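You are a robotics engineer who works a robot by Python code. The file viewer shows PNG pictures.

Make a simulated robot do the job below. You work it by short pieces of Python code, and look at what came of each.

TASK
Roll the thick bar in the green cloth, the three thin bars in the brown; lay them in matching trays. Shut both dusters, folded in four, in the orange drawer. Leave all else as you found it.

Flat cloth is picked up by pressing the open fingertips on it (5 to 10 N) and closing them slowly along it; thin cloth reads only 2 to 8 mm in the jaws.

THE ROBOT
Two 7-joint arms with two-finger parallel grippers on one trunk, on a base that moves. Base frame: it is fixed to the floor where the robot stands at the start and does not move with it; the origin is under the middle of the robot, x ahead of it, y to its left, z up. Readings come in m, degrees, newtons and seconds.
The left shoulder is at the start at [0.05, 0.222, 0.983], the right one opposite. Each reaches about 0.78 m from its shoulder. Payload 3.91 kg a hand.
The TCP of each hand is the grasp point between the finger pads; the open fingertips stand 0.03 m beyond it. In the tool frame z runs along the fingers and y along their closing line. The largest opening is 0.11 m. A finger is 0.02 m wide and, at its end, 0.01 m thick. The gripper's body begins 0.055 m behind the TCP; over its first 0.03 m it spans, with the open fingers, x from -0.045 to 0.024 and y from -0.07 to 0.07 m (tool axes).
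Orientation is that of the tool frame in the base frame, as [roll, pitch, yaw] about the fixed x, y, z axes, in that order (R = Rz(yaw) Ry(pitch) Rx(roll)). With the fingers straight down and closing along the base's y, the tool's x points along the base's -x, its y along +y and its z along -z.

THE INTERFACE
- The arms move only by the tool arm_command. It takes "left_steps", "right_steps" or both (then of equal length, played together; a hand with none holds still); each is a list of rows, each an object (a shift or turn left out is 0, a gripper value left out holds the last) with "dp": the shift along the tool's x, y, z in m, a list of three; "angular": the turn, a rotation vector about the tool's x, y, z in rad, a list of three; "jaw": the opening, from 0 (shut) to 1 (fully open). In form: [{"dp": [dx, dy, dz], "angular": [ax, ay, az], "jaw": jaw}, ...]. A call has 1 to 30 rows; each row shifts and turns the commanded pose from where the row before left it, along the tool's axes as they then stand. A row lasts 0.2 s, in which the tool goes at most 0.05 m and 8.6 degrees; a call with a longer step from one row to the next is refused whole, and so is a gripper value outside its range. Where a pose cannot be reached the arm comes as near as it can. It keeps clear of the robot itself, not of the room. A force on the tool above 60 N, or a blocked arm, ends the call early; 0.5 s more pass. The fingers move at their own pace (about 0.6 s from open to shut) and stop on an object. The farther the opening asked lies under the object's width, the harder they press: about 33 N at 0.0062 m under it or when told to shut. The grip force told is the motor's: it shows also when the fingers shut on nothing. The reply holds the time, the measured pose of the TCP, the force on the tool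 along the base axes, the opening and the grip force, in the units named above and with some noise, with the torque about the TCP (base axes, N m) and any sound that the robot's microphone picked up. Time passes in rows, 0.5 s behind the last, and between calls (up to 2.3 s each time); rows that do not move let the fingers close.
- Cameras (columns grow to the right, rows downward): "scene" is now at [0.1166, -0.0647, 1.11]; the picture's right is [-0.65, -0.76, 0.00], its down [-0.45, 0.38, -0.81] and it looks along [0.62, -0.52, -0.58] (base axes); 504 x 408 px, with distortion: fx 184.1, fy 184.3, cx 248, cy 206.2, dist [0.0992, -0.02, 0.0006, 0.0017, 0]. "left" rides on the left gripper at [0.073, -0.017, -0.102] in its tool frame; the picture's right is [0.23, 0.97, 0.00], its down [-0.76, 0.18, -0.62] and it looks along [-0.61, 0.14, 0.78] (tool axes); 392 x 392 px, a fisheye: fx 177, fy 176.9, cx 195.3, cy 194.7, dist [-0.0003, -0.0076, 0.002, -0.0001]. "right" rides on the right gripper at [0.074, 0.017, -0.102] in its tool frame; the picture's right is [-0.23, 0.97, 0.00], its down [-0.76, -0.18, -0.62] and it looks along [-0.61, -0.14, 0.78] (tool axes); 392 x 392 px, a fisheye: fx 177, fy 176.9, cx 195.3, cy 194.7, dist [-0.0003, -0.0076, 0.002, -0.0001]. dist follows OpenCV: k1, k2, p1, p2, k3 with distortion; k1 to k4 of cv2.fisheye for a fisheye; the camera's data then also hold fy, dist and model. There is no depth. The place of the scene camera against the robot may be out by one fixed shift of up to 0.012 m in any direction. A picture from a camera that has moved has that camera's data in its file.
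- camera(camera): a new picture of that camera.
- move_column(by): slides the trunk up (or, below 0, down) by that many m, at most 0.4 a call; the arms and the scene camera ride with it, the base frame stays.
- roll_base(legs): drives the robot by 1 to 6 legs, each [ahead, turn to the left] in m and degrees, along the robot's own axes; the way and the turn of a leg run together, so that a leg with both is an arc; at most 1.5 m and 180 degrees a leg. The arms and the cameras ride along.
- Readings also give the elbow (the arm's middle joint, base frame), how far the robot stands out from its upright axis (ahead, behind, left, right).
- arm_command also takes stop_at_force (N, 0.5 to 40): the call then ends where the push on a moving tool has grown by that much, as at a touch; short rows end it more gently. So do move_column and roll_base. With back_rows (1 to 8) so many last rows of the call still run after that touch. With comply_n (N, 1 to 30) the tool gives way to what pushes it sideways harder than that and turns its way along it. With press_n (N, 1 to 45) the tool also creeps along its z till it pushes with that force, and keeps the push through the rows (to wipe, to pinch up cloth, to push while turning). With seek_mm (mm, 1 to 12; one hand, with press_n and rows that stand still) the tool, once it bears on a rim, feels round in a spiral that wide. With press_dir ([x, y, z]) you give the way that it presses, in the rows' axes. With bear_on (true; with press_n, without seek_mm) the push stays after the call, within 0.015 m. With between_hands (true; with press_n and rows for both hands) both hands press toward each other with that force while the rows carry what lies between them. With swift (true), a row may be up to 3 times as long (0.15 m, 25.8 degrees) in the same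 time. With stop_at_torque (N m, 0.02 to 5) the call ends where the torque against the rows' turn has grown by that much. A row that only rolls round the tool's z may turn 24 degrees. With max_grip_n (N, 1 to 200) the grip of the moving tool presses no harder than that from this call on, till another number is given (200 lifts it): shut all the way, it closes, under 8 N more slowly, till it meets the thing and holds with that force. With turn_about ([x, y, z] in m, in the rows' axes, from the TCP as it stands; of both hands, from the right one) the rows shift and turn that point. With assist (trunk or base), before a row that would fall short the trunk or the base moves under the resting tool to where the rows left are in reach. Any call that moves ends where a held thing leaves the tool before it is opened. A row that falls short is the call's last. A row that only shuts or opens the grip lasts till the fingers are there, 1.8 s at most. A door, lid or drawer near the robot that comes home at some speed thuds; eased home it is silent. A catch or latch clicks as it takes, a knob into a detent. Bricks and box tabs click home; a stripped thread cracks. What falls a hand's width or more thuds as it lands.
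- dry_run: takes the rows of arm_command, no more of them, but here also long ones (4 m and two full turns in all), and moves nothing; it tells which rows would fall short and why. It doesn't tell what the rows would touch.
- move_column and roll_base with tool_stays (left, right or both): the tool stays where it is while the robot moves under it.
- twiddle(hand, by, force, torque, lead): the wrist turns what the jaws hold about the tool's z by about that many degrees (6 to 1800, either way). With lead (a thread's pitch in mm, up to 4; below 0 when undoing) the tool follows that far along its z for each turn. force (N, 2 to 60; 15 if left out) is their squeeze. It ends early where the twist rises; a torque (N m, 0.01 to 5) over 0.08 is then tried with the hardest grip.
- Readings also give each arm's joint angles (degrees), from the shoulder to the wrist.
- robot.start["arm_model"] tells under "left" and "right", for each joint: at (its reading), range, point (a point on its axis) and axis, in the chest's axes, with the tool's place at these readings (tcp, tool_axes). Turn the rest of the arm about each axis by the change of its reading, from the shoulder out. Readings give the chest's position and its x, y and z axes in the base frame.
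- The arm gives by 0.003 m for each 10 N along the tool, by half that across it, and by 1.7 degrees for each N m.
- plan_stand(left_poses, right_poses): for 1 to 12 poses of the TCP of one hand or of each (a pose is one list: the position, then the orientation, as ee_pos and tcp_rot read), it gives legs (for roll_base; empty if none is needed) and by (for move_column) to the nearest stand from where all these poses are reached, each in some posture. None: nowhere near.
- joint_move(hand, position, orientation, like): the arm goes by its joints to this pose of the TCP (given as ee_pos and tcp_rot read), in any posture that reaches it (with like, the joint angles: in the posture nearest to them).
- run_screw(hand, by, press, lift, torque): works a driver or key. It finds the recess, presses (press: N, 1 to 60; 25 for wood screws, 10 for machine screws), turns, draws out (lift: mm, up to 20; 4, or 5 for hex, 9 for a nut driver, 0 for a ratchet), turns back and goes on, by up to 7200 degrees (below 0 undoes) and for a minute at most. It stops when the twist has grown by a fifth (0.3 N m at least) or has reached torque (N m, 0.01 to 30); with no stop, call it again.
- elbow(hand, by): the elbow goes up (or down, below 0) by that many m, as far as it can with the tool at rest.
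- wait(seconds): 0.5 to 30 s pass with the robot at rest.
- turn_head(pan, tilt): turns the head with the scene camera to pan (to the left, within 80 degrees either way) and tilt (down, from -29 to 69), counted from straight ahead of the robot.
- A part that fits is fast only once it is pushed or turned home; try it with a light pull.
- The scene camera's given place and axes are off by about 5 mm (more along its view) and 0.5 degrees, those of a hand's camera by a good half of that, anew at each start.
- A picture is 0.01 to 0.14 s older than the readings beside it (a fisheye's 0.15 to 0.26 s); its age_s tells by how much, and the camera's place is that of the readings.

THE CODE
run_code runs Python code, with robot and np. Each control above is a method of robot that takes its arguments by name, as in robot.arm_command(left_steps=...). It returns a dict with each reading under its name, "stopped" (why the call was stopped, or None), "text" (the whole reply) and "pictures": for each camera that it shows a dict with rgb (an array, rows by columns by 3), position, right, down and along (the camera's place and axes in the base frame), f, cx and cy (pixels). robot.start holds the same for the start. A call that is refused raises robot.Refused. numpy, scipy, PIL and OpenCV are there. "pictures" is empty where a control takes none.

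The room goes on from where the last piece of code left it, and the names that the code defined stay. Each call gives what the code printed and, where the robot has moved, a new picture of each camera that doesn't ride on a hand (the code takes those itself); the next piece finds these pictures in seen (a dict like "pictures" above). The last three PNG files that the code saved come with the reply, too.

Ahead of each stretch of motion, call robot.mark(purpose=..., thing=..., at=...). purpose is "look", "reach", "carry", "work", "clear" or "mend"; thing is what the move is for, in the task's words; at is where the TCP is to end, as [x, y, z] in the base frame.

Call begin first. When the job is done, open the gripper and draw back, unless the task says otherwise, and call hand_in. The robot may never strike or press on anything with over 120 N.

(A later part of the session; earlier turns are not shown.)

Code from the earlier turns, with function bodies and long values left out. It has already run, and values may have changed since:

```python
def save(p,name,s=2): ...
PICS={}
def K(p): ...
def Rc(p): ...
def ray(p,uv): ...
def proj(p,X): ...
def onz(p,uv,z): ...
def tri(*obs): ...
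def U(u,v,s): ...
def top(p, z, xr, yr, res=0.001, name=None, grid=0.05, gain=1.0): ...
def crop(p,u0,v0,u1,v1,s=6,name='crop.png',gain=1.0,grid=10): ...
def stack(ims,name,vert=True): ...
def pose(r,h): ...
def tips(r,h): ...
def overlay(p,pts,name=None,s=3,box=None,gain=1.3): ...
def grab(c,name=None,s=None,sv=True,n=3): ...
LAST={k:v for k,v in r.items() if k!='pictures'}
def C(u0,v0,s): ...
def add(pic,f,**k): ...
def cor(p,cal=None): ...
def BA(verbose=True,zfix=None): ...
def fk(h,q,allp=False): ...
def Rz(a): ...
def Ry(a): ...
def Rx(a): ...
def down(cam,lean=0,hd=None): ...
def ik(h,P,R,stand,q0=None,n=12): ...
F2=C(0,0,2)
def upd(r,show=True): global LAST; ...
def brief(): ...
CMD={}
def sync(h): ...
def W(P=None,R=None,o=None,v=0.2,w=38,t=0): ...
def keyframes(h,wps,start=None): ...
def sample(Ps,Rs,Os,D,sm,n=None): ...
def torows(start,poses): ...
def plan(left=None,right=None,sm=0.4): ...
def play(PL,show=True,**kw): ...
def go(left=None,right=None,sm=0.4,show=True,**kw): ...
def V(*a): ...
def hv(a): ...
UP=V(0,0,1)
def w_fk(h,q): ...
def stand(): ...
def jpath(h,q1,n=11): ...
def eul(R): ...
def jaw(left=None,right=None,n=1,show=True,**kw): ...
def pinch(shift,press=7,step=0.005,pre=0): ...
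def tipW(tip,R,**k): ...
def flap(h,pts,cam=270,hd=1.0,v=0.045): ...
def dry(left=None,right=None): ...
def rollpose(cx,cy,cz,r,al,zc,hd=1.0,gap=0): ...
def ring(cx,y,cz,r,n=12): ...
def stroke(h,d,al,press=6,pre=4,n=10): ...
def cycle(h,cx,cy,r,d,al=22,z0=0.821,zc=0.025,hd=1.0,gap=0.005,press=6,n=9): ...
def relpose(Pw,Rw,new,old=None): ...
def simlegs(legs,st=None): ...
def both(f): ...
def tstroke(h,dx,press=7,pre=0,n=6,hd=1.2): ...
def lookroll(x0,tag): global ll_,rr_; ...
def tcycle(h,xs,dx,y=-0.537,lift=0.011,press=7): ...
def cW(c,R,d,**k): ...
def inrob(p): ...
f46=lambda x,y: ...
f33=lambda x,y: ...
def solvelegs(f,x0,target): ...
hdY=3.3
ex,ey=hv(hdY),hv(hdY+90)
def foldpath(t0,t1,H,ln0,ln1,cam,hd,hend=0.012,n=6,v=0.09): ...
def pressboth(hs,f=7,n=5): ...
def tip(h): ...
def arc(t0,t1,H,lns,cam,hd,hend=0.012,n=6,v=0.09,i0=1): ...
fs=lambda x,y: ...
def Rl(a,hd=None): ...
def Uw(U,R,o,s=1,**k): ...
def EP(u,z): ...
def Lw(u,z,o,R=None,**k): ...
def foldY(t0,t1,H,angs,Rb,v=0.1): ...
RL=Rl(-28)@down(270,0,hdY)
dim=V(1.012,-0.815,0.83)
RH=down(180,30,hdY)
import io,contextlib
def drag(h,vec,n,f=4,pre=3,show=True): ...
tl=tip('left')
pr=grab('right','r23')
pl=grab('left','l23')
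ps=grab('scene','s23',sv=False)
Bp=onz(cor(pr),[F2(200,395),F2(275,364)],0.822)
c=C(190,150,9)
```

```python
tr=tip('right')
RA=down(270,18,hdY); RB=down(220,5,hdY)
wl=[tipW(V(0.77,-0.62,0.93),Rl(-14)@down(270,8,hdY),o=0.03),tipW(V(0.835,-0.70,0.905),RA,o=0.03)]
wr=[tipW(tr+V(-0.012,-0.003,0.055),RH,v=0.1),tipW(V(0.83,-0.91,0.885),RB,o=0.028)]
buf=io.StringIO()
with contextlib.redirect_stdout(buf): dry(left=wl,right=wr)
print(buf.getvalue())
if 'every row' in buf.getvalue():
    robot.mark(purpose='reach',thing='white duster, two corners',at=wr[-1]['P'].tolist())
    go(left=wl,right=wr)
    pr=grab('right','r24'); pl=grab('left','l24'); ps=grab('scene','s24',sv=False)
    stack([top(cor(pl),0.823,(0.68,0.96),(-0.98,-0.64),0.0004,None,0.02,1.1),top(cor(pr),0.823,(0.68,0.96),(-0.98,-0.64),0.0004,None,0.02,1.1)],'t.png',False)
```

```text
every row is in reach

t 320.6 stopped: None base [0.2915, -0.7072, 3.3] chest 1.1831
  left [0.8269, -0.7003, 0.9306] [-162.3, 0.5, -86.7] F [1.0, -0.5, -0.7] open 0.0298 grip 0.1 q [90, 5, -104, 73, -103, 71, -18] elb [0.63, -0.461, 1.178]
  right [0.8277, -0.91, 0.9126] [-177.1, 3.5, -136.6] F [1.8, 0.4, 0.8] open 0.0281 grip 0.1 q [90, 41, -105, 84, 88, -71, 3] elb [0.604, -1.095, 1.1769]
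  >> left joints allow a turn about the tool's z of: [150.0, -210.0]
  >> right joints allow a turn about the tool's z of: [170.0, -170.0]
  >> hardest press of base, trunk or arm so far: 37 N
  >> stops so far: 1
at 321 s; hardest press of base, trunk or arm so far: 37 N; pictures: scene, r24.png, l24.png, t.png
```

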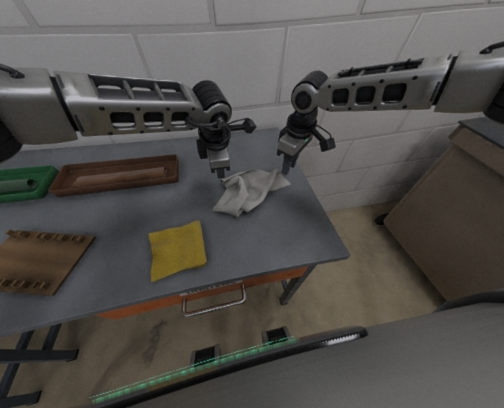

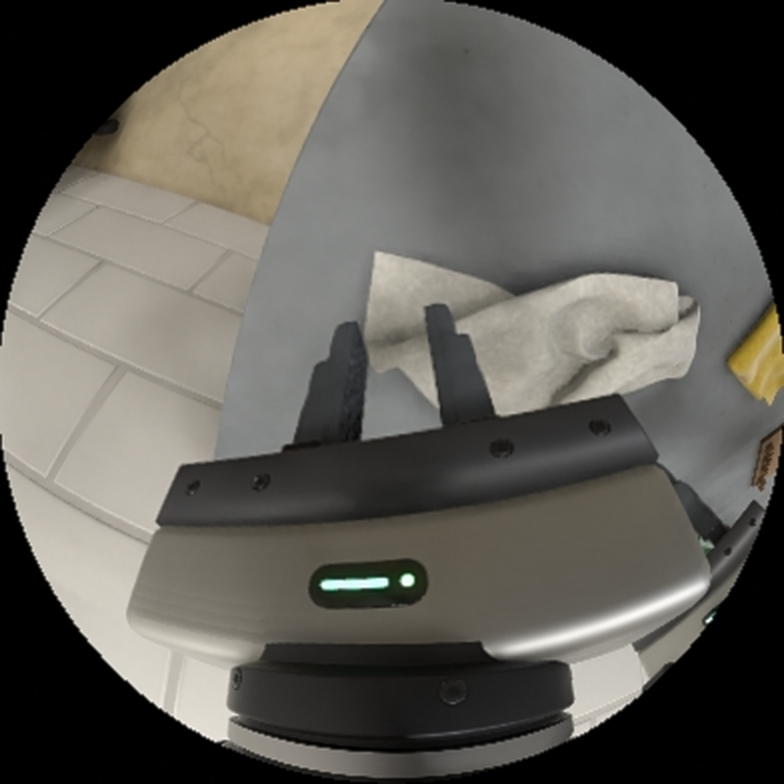

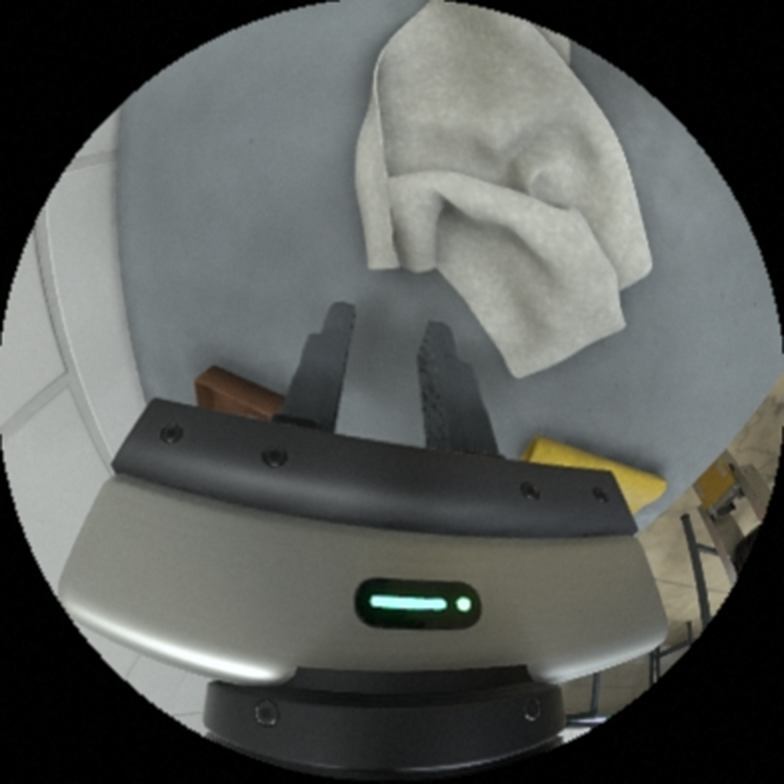

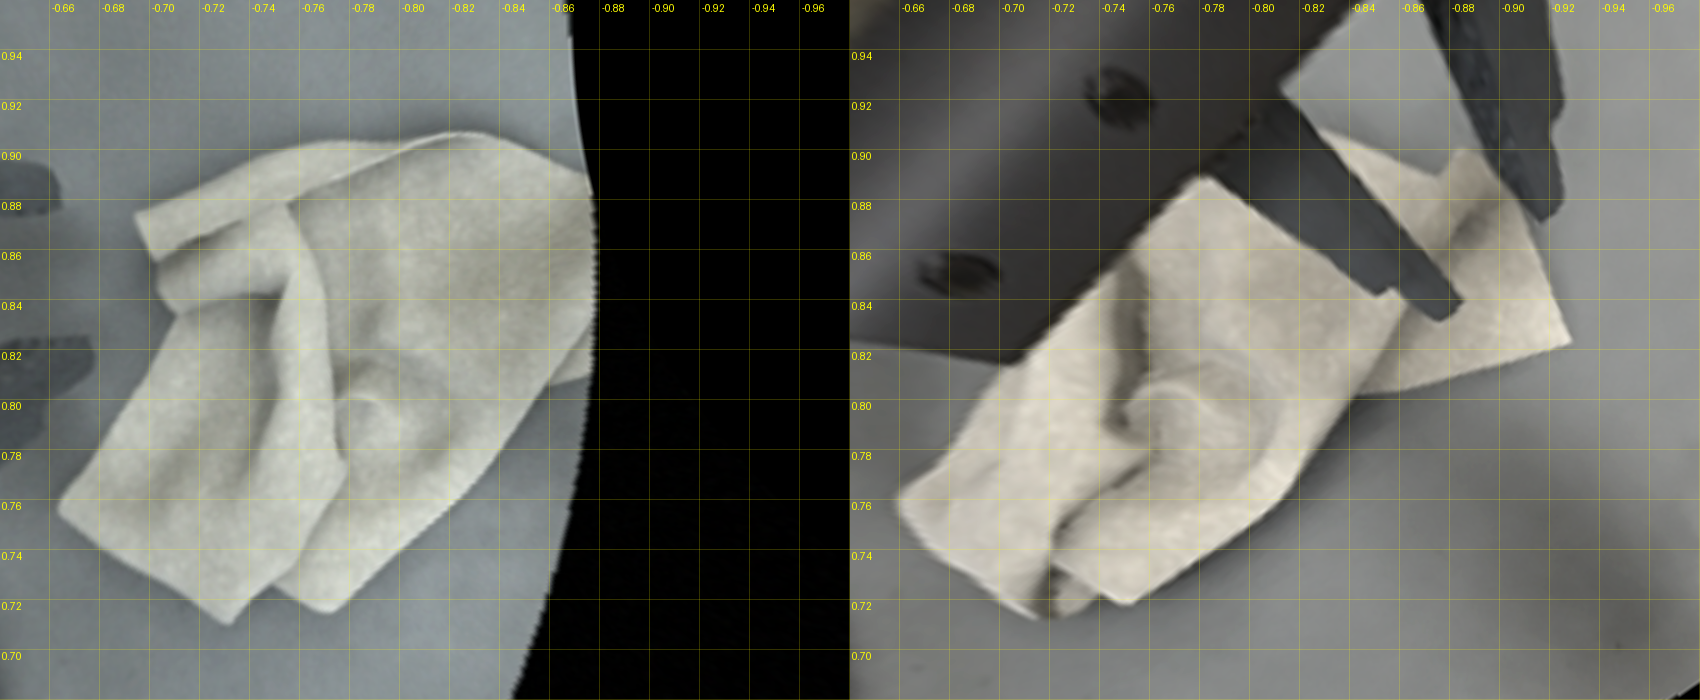

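```python
pl=grab('left','l24',sv=False,n=6)
crop(pl,165,60,245,150,11,'a.png',1.15,10)
cc=C(105,0,9); p23=cor(PICS['l23']); p24=cor(pl)
XA,e=tri((p23,cc(218,350)),(p24,(199.5,133.5))); print(XA,e)
print(tri((p23,cc(110,452)),(p24,(184,133.5))))
print(tri((p23,cc(345,378)),(p24,(217.5,133.5))))
crop(pr,170,110,270,200,10,'b.png',1.15,10)
crop(ps,205,155,305,225,12,'c.png',1.5,10)
```

```text
[ 0.8511 -0.7088  0.843 ] [array([-0.,  0.]), array([0.1, 0. ])]
(array([ 0.8726, -0.6954,  0.8253]), [array([-0.7,  0. ]), array([ 0.8, -0. ])])
(array([ 0.8333, -0.7124,  0.8292]), [array([-0.,  0.]), array([0., 0.])])
at 321 s; hardest press of base, trunk or arm so far: 37 N; pictures: a.png, b.png, c.png
```

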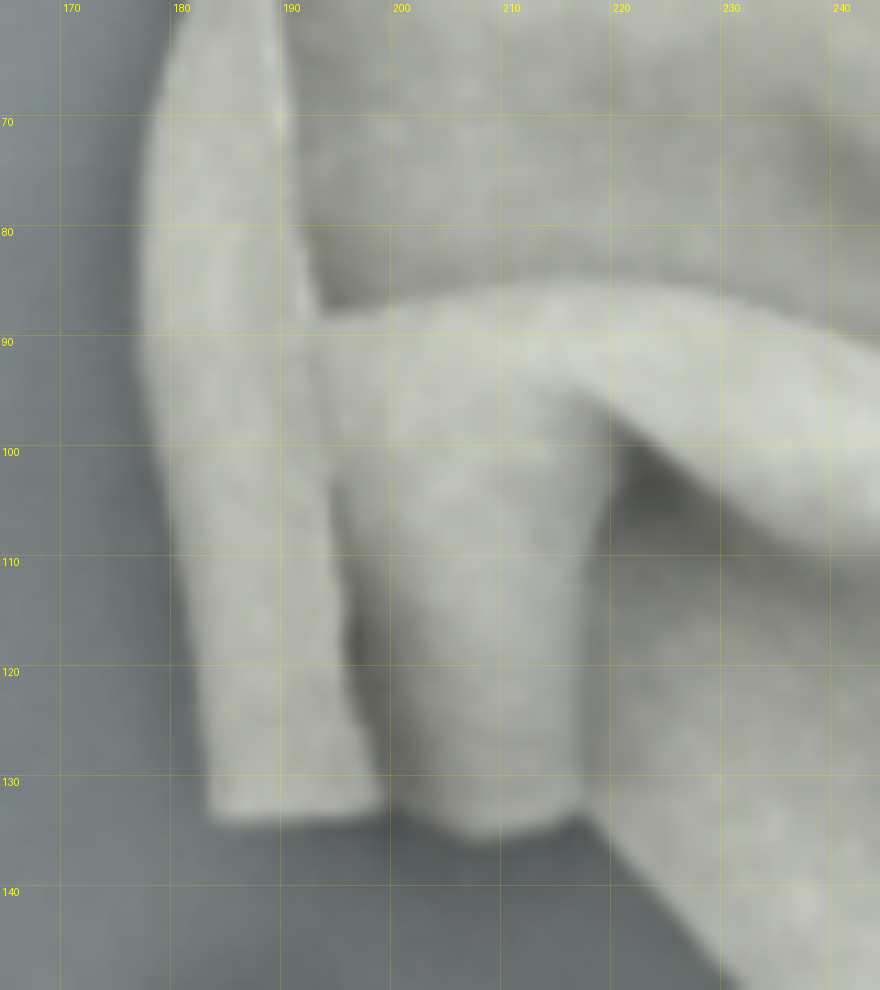

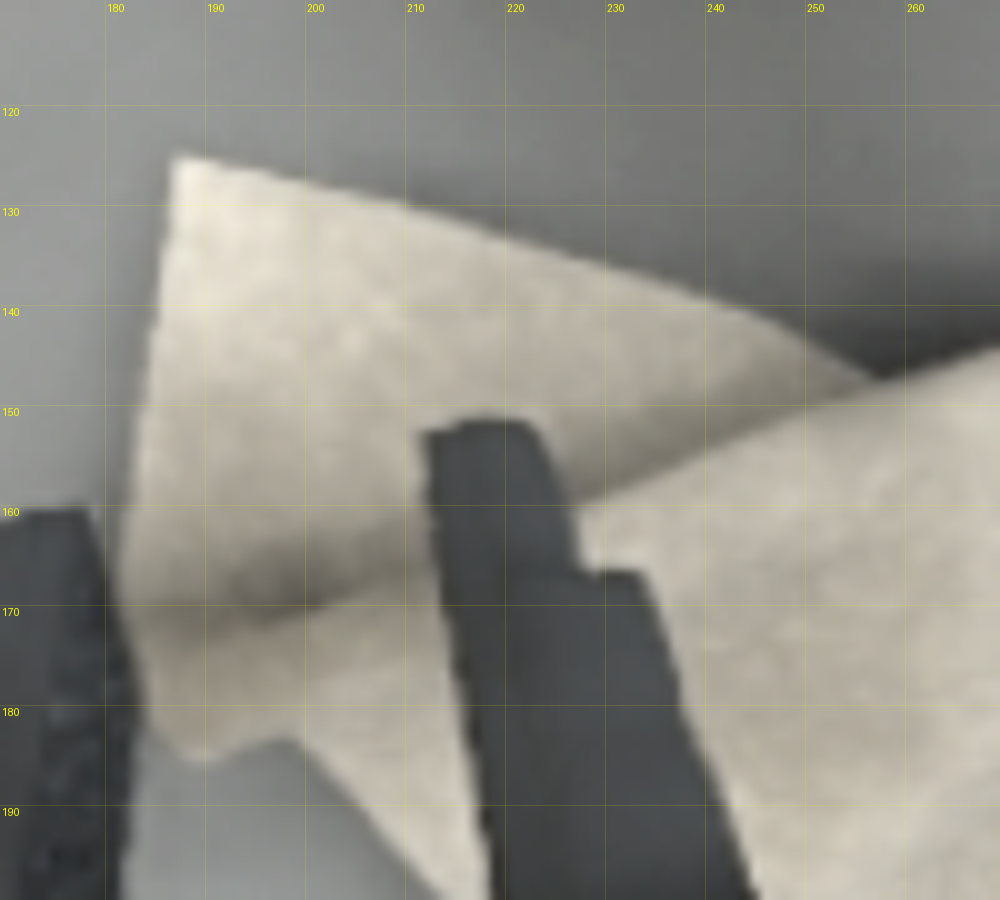

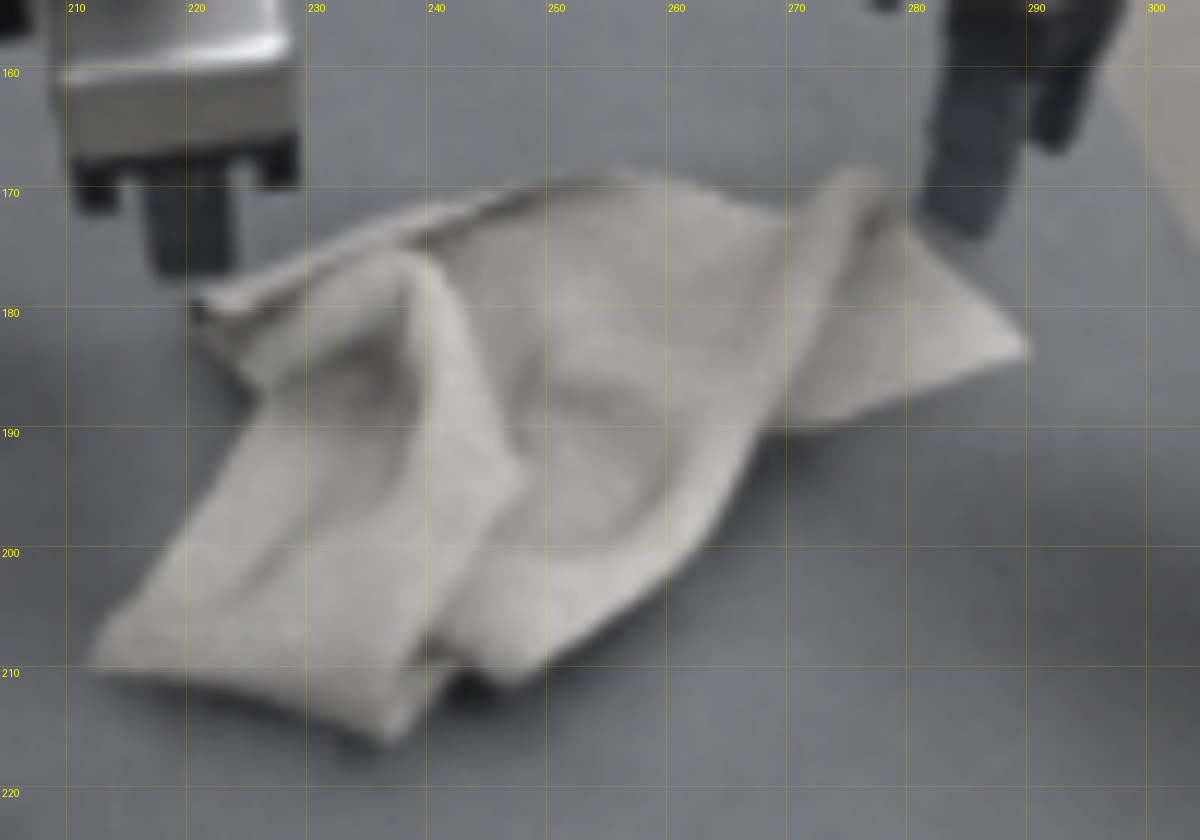

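```python
RA=down(270,40,17); sN=-1 if RA[2,1]>0 else 1  # near (lower) finger side
L0=V(0.845,-0.7205,0.837); L1=V(0.865,-0.709,0.8335)
wl=[Uw(V(0.832,-0.722,0.862),down(270,35,13),0.028,sN),Uw(L0,RA,0.028,sN,v=0.06),Uw(L1,RA,0.028,sN,v=0.035)]
buf=io.StringIO()
with contextlib.redirect_stdout(buf): dry(left=wl)
print(buf.getvalue())
if 'every row' in buf.getvalue():
    robot.mark(purpose='reach',thing='white duster, left corner',at=wl[-1]['P'].tolist())
    go(left=wl,sm=0.3)
    pl=grab('left','l25',sv=False); ps=grab('scene','s25',sv=False)
    crop(pl,130,100,270,230,7,'a.png',1.15,0)
    crop(ps,195,145,305,225,10,'c.png',1.5,0)
```

```text
every row is in reach

t 323.0 stopped: None base [0.2915, -0.7072, 3.3] chest 1.1831
  left [0.857, -0.7112, 0.8622] [-140.2, 0.4, -73.1] F [2.1, 0.4, -0.7] open 0.0276 grip 0.1 q [82, -6, -116, 64, -130, 67, 14] elb [0.625, -0.515, 1.135]
  right [0.8276, -0.9099, 0.9126] [-177.0, 3.5, -136.6] F [1.3, 0.7, 0.5] open 0.0281 grip 0.0 q [90, 41, -105, 84, 88, -71, 3] elb [0.604, -1.095, 1.1769]
  >> left joints allow a turn about the tool's z of: [190.0, -180.0]
  >> hardest press of base, trunk or arm so far: 37 N
  >> stops so far: 1
at 323 s; hardest press of base, trunk or arm so far: 37 N; pictures: scene, a.png, c.png
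```

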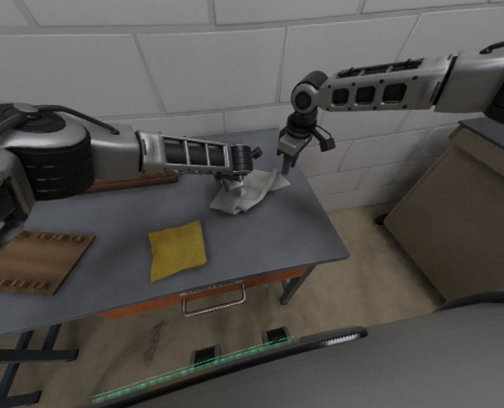

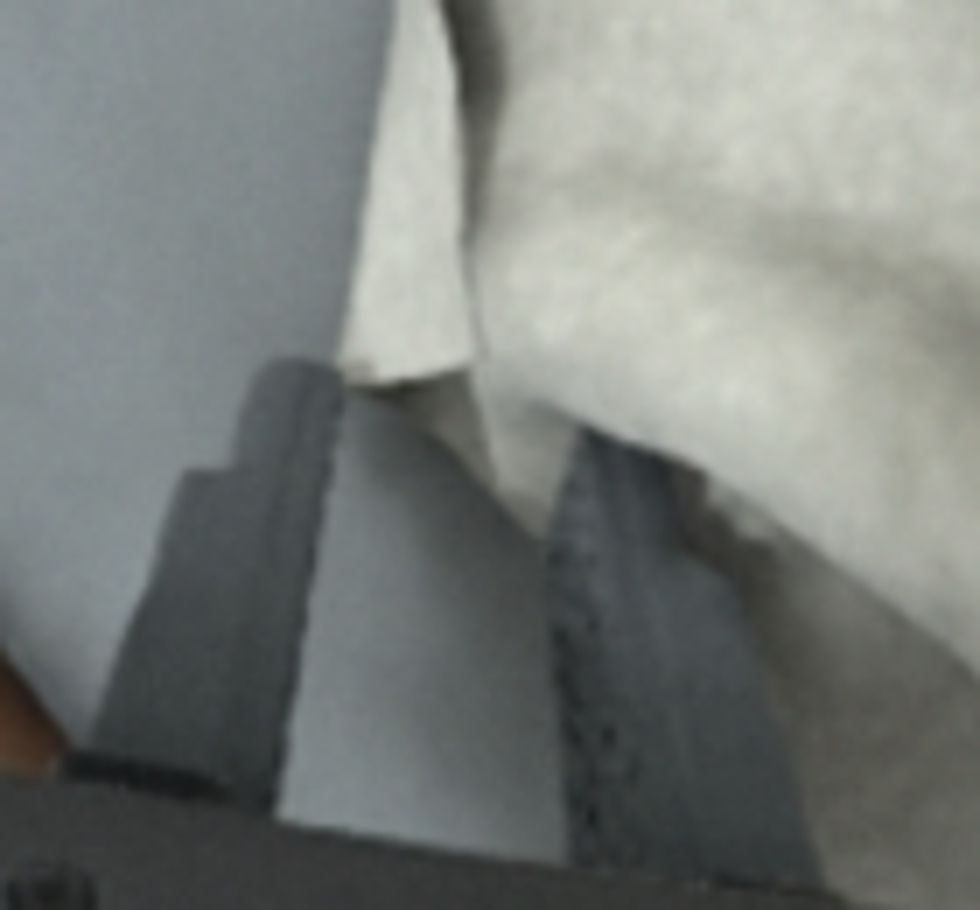

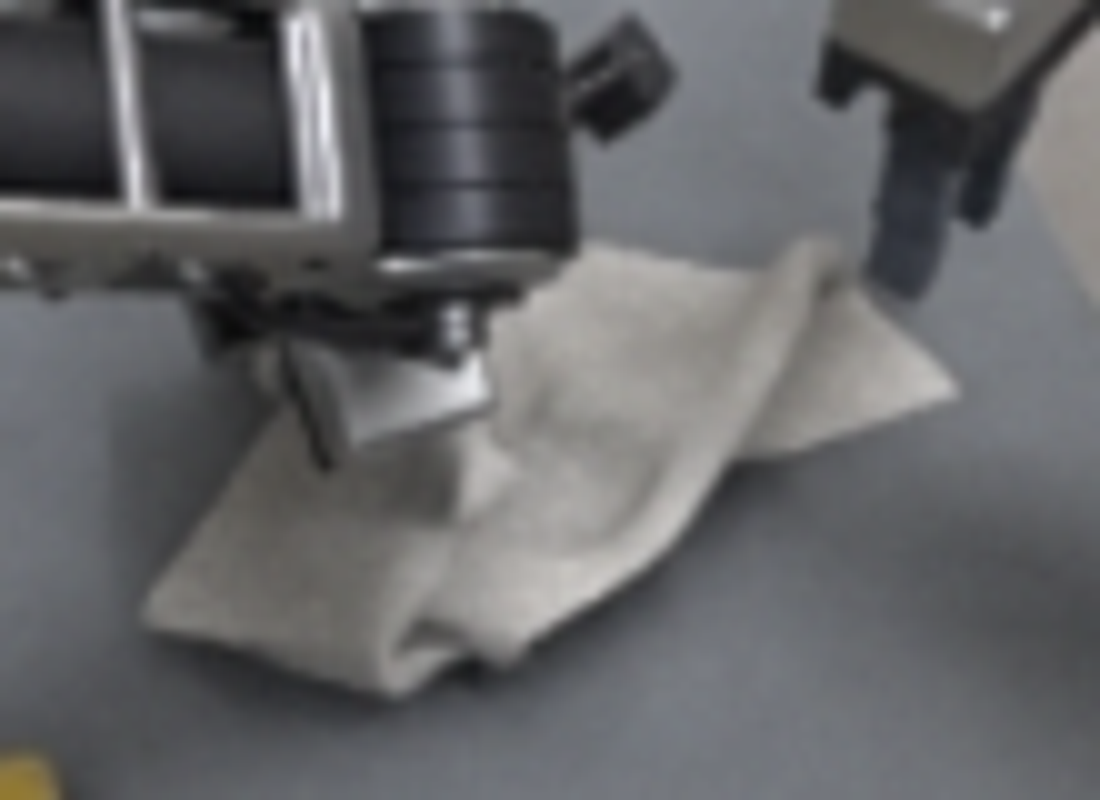

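```python
pl=grab('left','l25',sv=False,n=6); p=cor(pl); c=C(130,100,7)
P,R=pose(LAST,'left'); T=P+R[:,2]*0.03
for nm,uv,zs in(('A',c(470,358),(0.835,0.843,0.85)),('F',c(345,372),(0.824,0.828)),('Fb',c(380,388),(0.824,0.828,0.832)),('edge',c(545,540),(0.822,0.826)),('ridge',c(490,480),(0.83,0.835))):
    for z in zs:
        X=onz(p,[uv],z)[0]; print(nm,X.round(4),'tool',(R.T@(X-T)).round(4))
print(T)
crop(pl,150,120,230,200,12,'a.png',1.2,10)
grab('left','l25'); 
```

```text
A [ 0.8829 -0.7169  0.835 ] tool [ 0.0132 -0.0004  0.0056]
A [ 0.8791 -0.7226  0.843 ] tool [ 0.0175 -0.0015 -0.0039]
A [ 0.8757 -0.7276  0.85  ] tool [ 0.0212 -0.0024 -0.0123]
F [ 0.9043 -0.6916  0.824 ] tool [-0.0047 -0.0147  0.032 ]
F [ 0.9019 -0.695   0.828 ] tool [-0.0022 -0.0147  0.0268]
Fb [ 0.8979 -0.6943  0.824 ] tool [-0.004  -0.0094  0.0276]
Fb [ 0.8957 -0.6976  0.828 ] tool [-0.0015 -0.0096  0.0225]
Fb [ 0.8935 -0.7009  0.832 ] tool [ 0.001  -0.0098  0.0174]
edge [ 0.8654 -0.6955  0.822 ] tool [-0.0123  0.0161  0.009 ]
edge [ 0.8642 -0.6988  0.826 ] tool [-0.0096  0.0151  0.0046]
ridge [ 0.8738 -0.7021  0.83  ] tool [-0.0036  0.0062  0.0067]
ridge [ 0.8719 -0.7061  0.835 ] tool [-0.0003  0.0053  0.001 ]
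[ 0.8753 -0.7055  0.8392]
at 323 s; hardest press of base, trunk or arm so far: 37 N; pictures: a.png, l25.png
```

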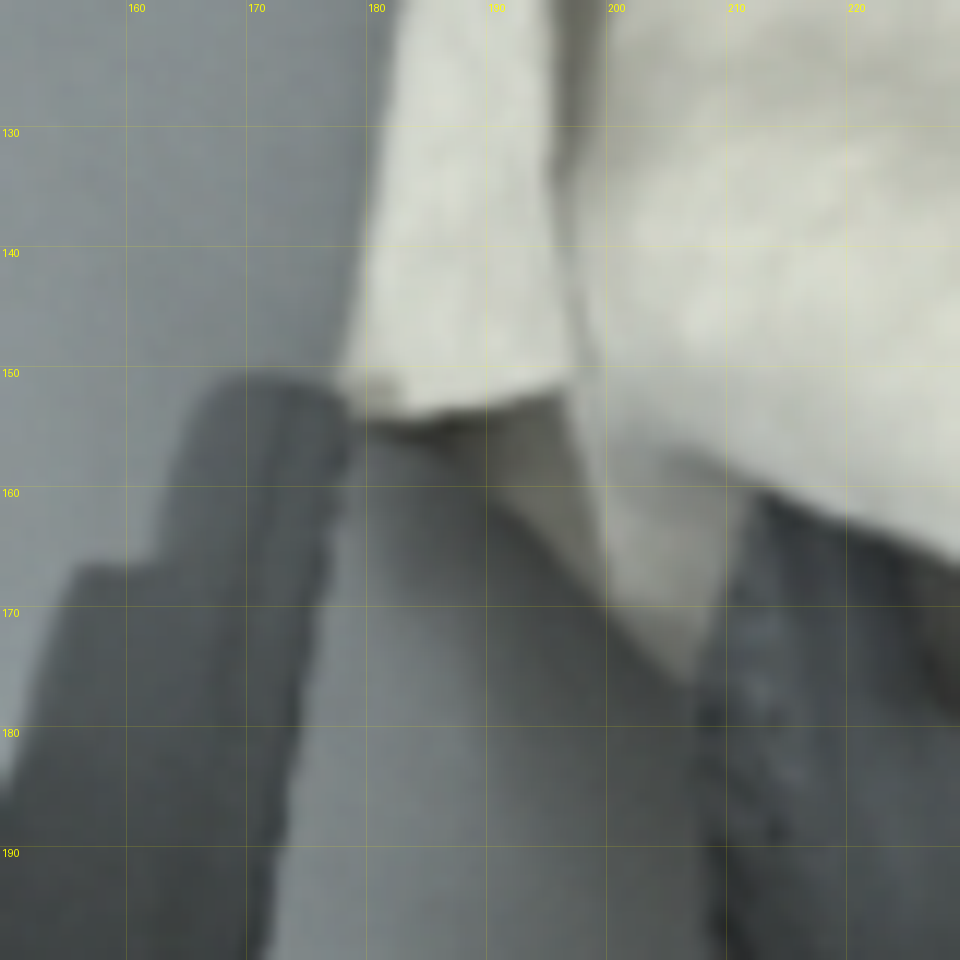

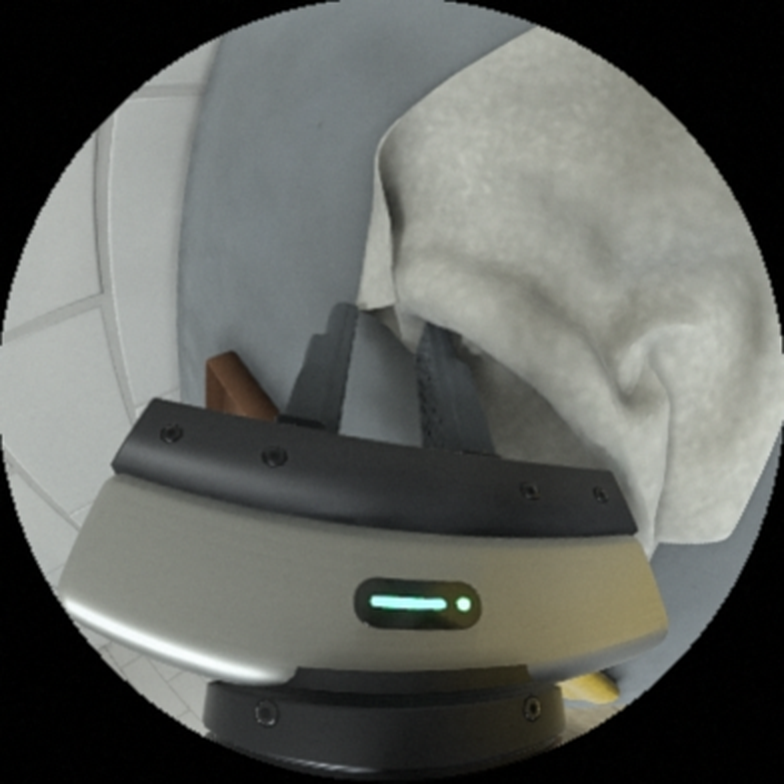

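```python
pr=grab('right','r26',sv=False,n=5)
top(cor(pr),0.8215,(0.78,0.92),(-0.96,-0.82),0.0002,'t.png',0.01,1.15)
crop(pr,170,110,270,200,10,'b.png',1.15,10)
```

```text
at 323 s; hardest press of base, trunk or arm so far: 37 N; pictures: t.png, b.png
```

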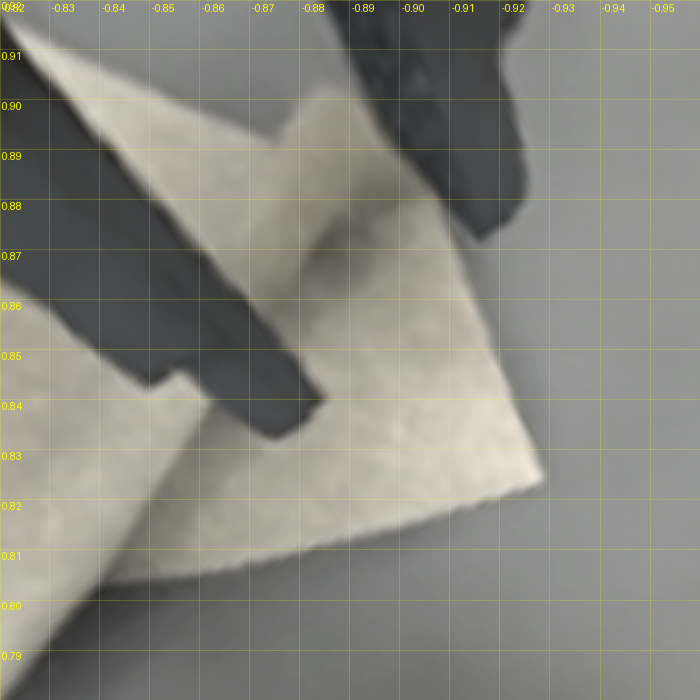

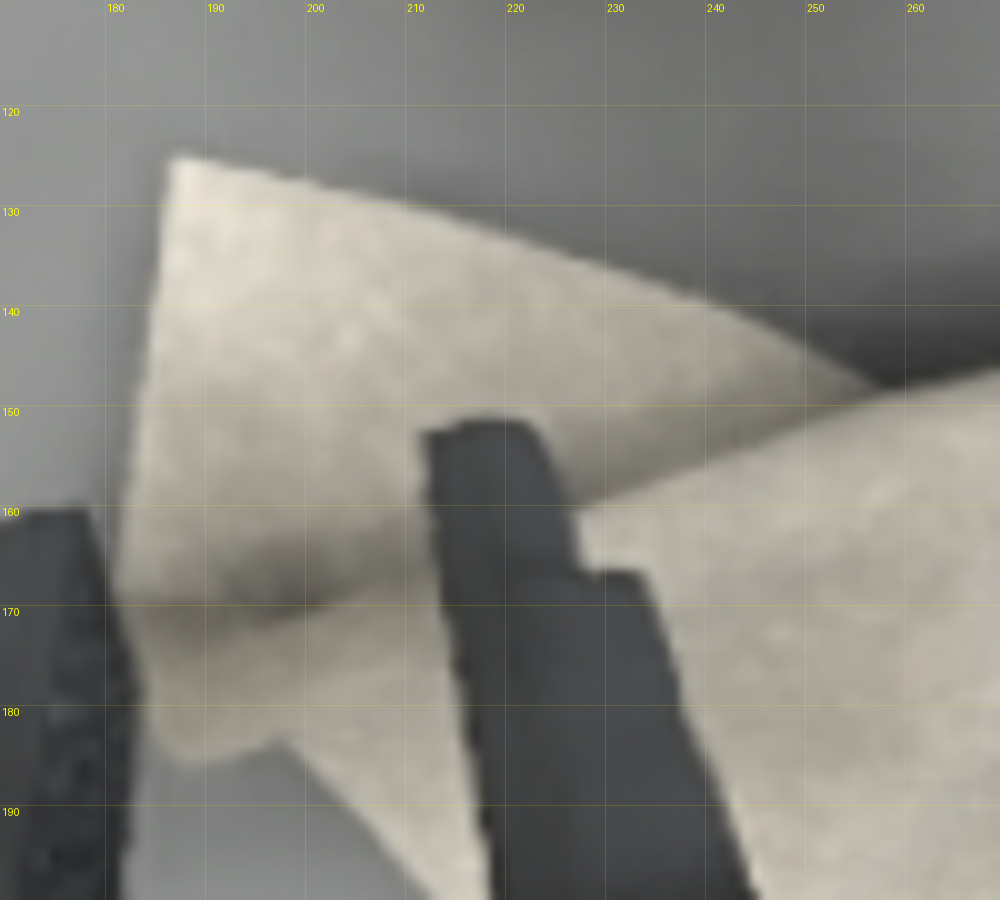

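```python
RB=down(180,0,21); PB=V(0.829,-0.9044,0.8545)
tl=tip('left')
RW=Rl(-55)@down(270,0,hdY)
wl=[tipW(tl+V(-0.03,0.012,0.022),RA,v=0.08),tipW(V(0.79,-0.63,0.91),Rl(-25)@down(270,22,9),o=0.034),tipW(V(0.75,-0.60,0.94),RW,o=0.04)]
wr=[W(V(0.828,-0.908,0.90),down(205,3,10),0.03),W(PB+UP*0.02,RB,0.03,v=0.06),W(PB,RB,0.03,v=0.05)]
buf=io.StringIO()
with contextlib.redirect_stdout(buf): dry(left=wl,right=wr)
print(buf.getvalue())
if 'every row' in buf.getvalue():
    robot.mark(purpose='reach',thing='white duster, right corner',at=PB.tolist())
    go(left=wl,right=wr,show=False)
    pa=grab('right','r27',sv=False)
    crop(pa,130,100,260,230,7,'a.png',1.15,0); brief()
```

```text
every row is in reach

t 326.6 stopped: None base [0.2915, -0.7072, 3.3] chest 1.1827
  left [0.7491, -0.5754, 0.9556] [179.7, -54.8, -86.1] F [0.9, -0.7, -0.4] open 0.0396 grip 0.0 q [72, 51, -88, 94, -50, 48, -71] elb [0.512, -0.252, 1.123]
  right [0.829, -0.9042, 0.8519] [-179.8, -0.4, -159.1] F [1.6, -1.1, 0.9] open 0.03 grip 0.1 q [82, 35, -105, 73, 89, -70, 21] elb [0.617, -1.069, 1.143]
  >> left joints allow a turn about the tool's z of: [110.0, -290.0]
  >> right joints allow a turn about the tool's z of: [150.0, -190.0]
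  >> hardest press of base, trunk or arm so far: 37 N
  >> stops so far: 1
at 327 s; hardest press of base, trunk or arm so far: 37 N; pictures: scene, a.png
```

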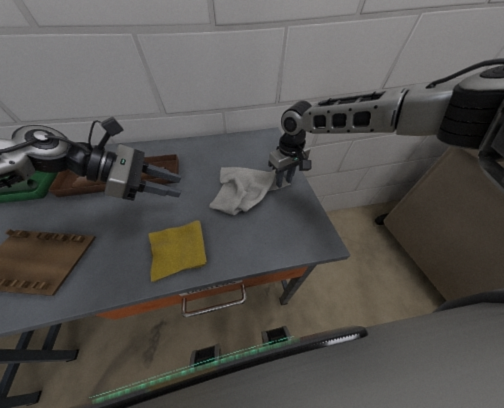

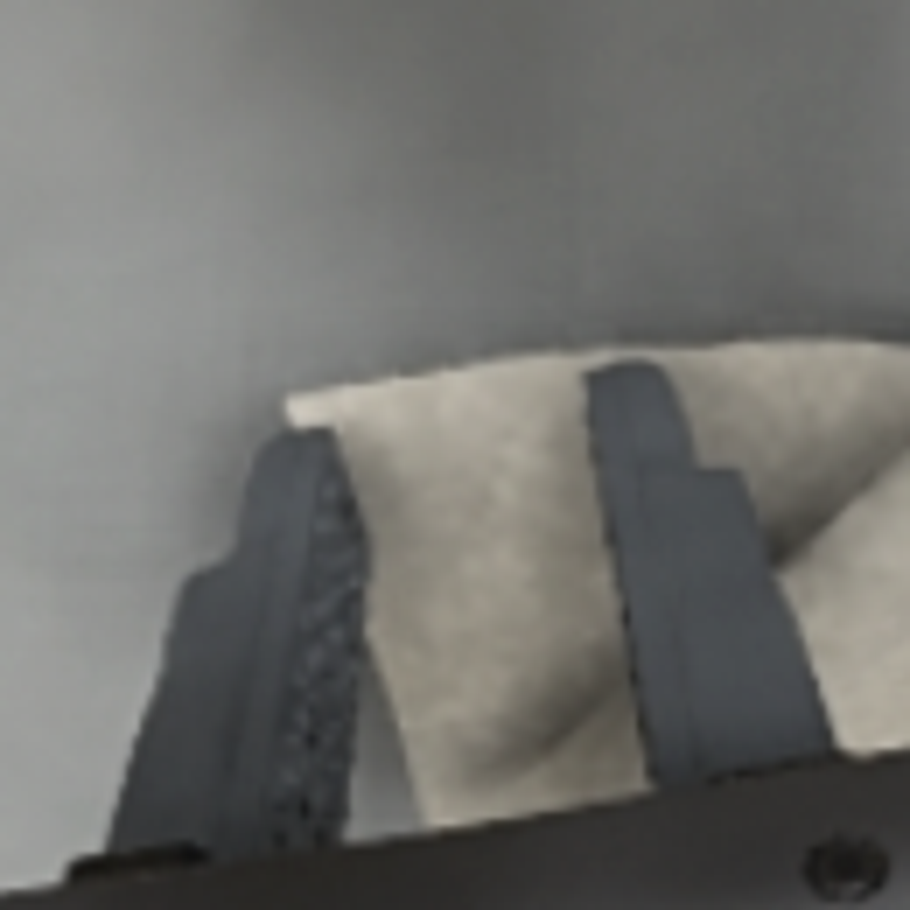

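```python
pressboth(['right'],7,4)
pinch({'right':hv(111)*0.012})
robot.mark(purpose='carry',thing='white duster, lift by a corner',at=[0.74,-0.88,1.2])
go(right=[W(CMD['right'][0]+V(-0.004,0,0.035),RB,v=0.08)])
pa=grab('right','r28',sv=False); pl=grab('left','l28',sv=False)
crop(pa,130,100,260,230,7,'a.png',1.15,0); crop(pl,130,0,260,100,8,'b.png',1.15,0)
```

```text
{'right': ([0.8292, -0.9041, 0.8516], [0.3, -1.6, 6.4])}
t 329.5 stopped: None base [0.2915, -0.7072, 3.3] chest 1.1827
  left [0.7486, -0.5754, 0.9558] [179.7, -54.7, -86.2] F [0.5, -1.3, -1.9] open 0.0396 grip 0.1 q [72, 51, -88, 94, -50, 48, -71] elb [0.5121, -0.252, 1.123]
  right [0.826, -0.8935, 0.8516] [180.0, -0.1, -159.0] F [0.5, -2.1, 6.4] open 0.0022 grip 32.9 q [82, 35, -105, 74, 89, -70, 23] elb [0.618, -1.066, 1.142]
  >> right joints allow a turn about the tool's z of: [150.0, -190.0]
  >> hardest press of base, trunk or arm so far: 37 N
  >> stops so far: 1
t 330.8 stopped: None base [0.2915, -0.7072, 3.3] chest 1.1827
  left [0.7491, -0.5755, 0.9557] [179.7, -54.7, -86.1] F [-1.2, -2.5, -1.0] open 0.0396 grip 0.1 q [72, 51, -88, 94, -50, 48, -71] elb [0.5121, -0.252, 1.123]
  right [0.821, -0.8938, 0.883] [179.9, -0.3, -158.9] F [2.3, -0.2, -1.1] open 0.0022 grip 33.1 q [85, 37, -103, 79, 89, -74, 24] elb [0.614, -1.076, 1.156]
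  >> right joints allow a turn about the tool's z of: [140.0, -190.0]
  >> hardest press of base, trunk or arm so far: 37 N
  >> stops so far: 1
at 331 s; hardest press of base, trunk or arm so far: 37 N; pictures: scene, a.png, b.png
```

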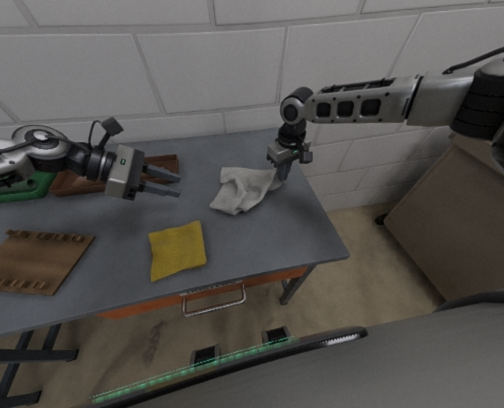

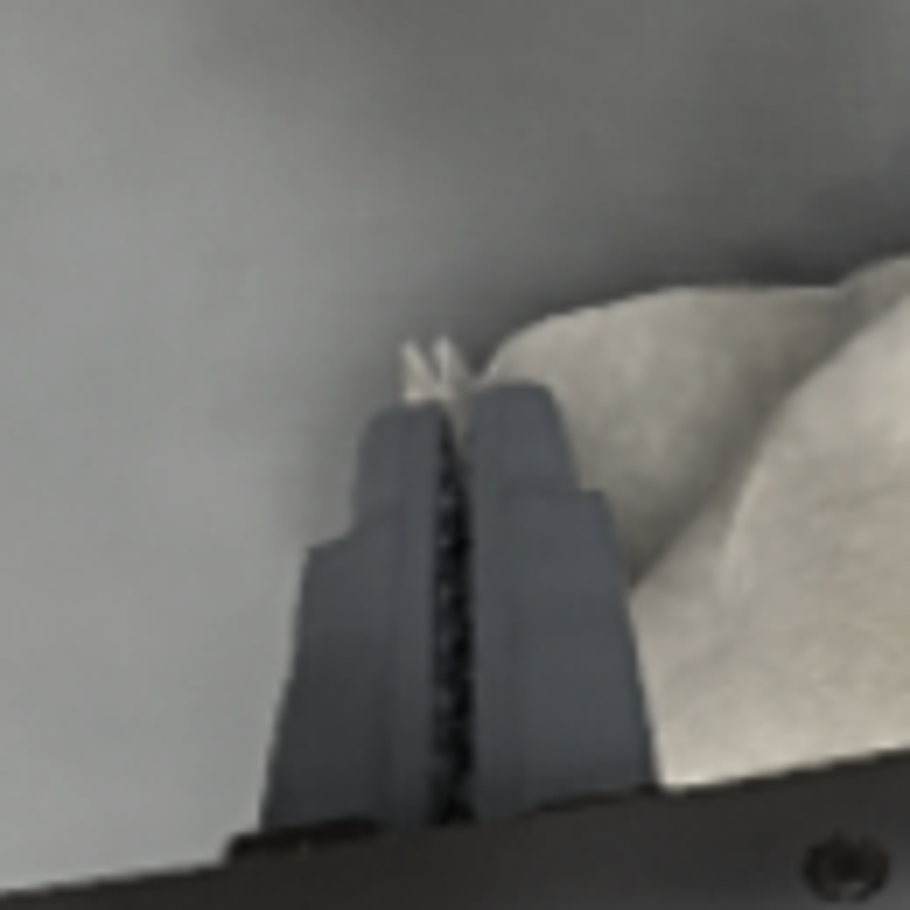

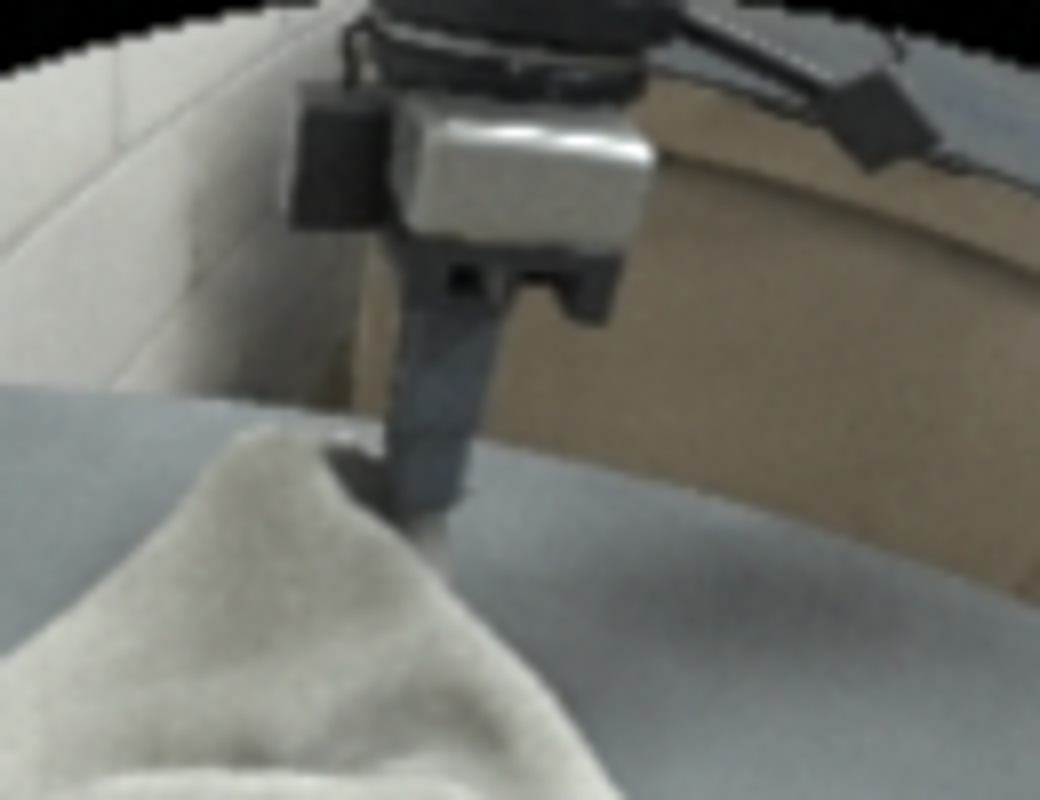

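```python
RU=down(270,25,hdY)
wr=[tipW(V(0.80,-0.90,0.95),down(225,6,hdY),v=0.15),tipW(V(0.775,-0.875,1.07),down(255,16,hdY),v=0.15),tipW(V(0.76,-0.85,1.17),RU,v=0.12)]
buf=io.StringIO()
with contextlib.redirect_stdout(buf): dry(right=wr)
print(buf.getvalue())
if 'every row' in buf.getvalue():
    go(right=wr)
    pl=grab('left','l29'); ps=grab('scene','s29',sv=False); pr=grab('right','r29')
    crop(ps,190,40,360,240,5,'c.png',1.5,0)
```

```text
every row is in reach

t 334.3 stopped: None base [0.2915, -0.7072, 3.3] chest 1.1821
  left [0.7491, -0.5755, 0.9556] [179.7, -54.7, -86.1] F [-1.5, 0.2, -1.6] open 0.0396 grip 0.0 q [73, 51, -88, 94, -50, 48, -71] elb [0.5121, -0.252, 1.123]
  right [0.7472, -0.8499, 1.194] [-155.3, -0.2, -86.9] F [0.0, 0.0, 0.4] open 0.0022 grip 32.7 q [119, 45, -89, 110, 95, -93, -25] elb [0.563, -1.112, 1.292]
  >> right joints allow a turn about the tool's z of: [200.0, -140.0]
  >> hardest press of base, trunk or arm so far: 37 N
  >> stops so far: 1
at 338 s; hardest press of base, trunk or arm so far: 37 N; pictures: scene, l29.png, r29.png, c.png
```

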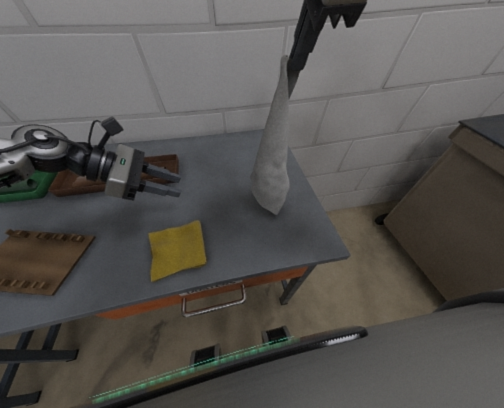

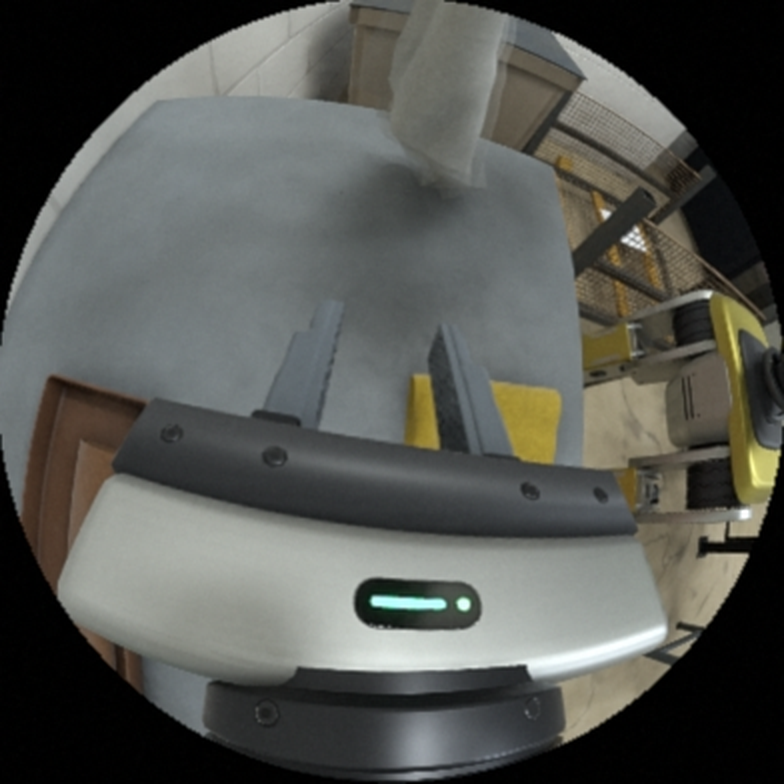

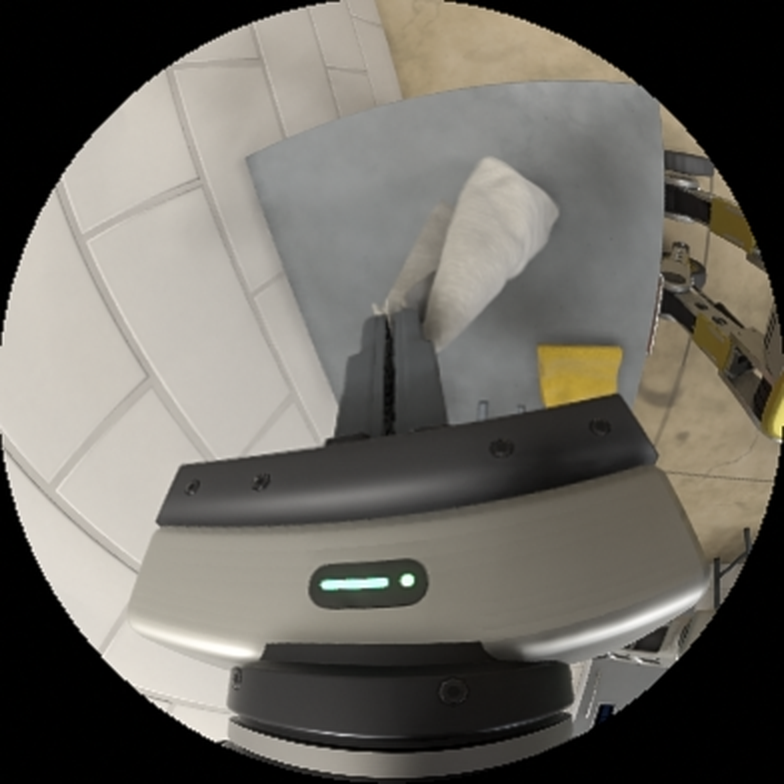

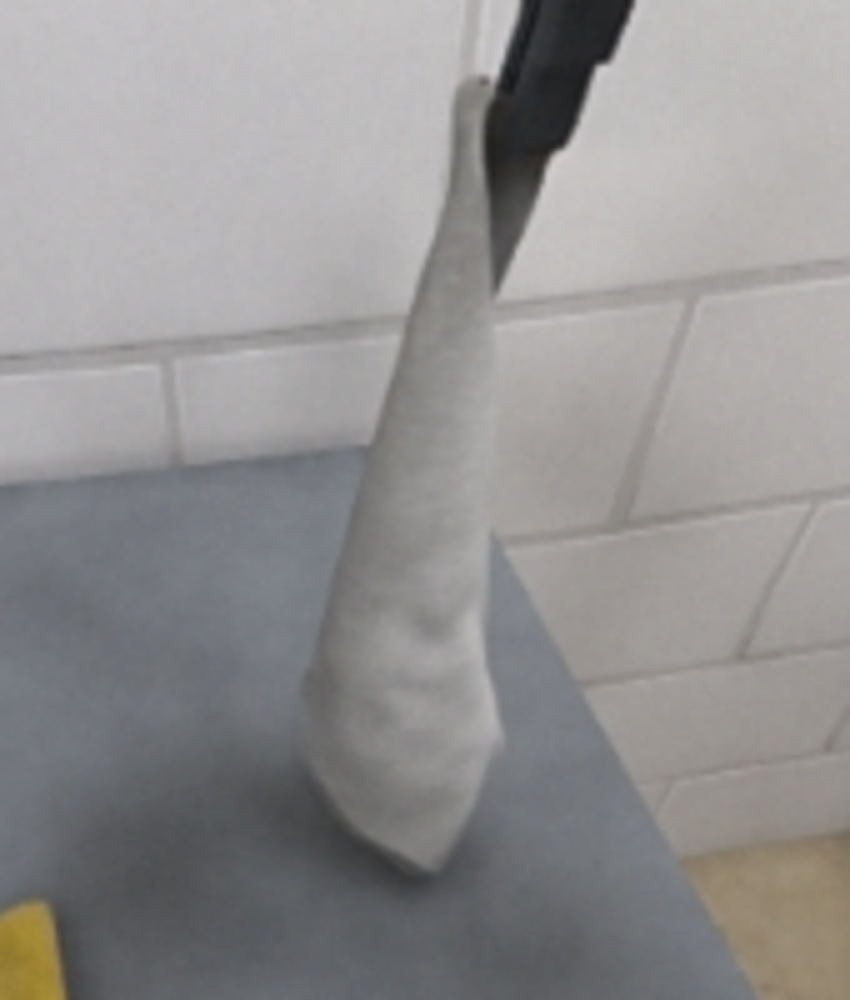

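```python
pl=grab('left','l30',sv=False,n=1); pl2=grab('left','l30b',sv=False,n=1); ps=grab('scene','s30',sv=False,n=1); pr=grab('right','r30',sv=False,n=1)
stack([crop(pl,175,0,275,115,7,None,1.5,0),crop(pl2,175,0,275,115,7,None,1.5,0)],'a.png',False)
stack([crop(ps,230,50,320,225,5,None,1.5,0),crop(pr,170,65,290,185,7,None,1.1,0)],'b.png',False)
```

```text
at 338 s; hardest press of base, trunk or arm so far: 37 N; pictures: a.png, b.png
```

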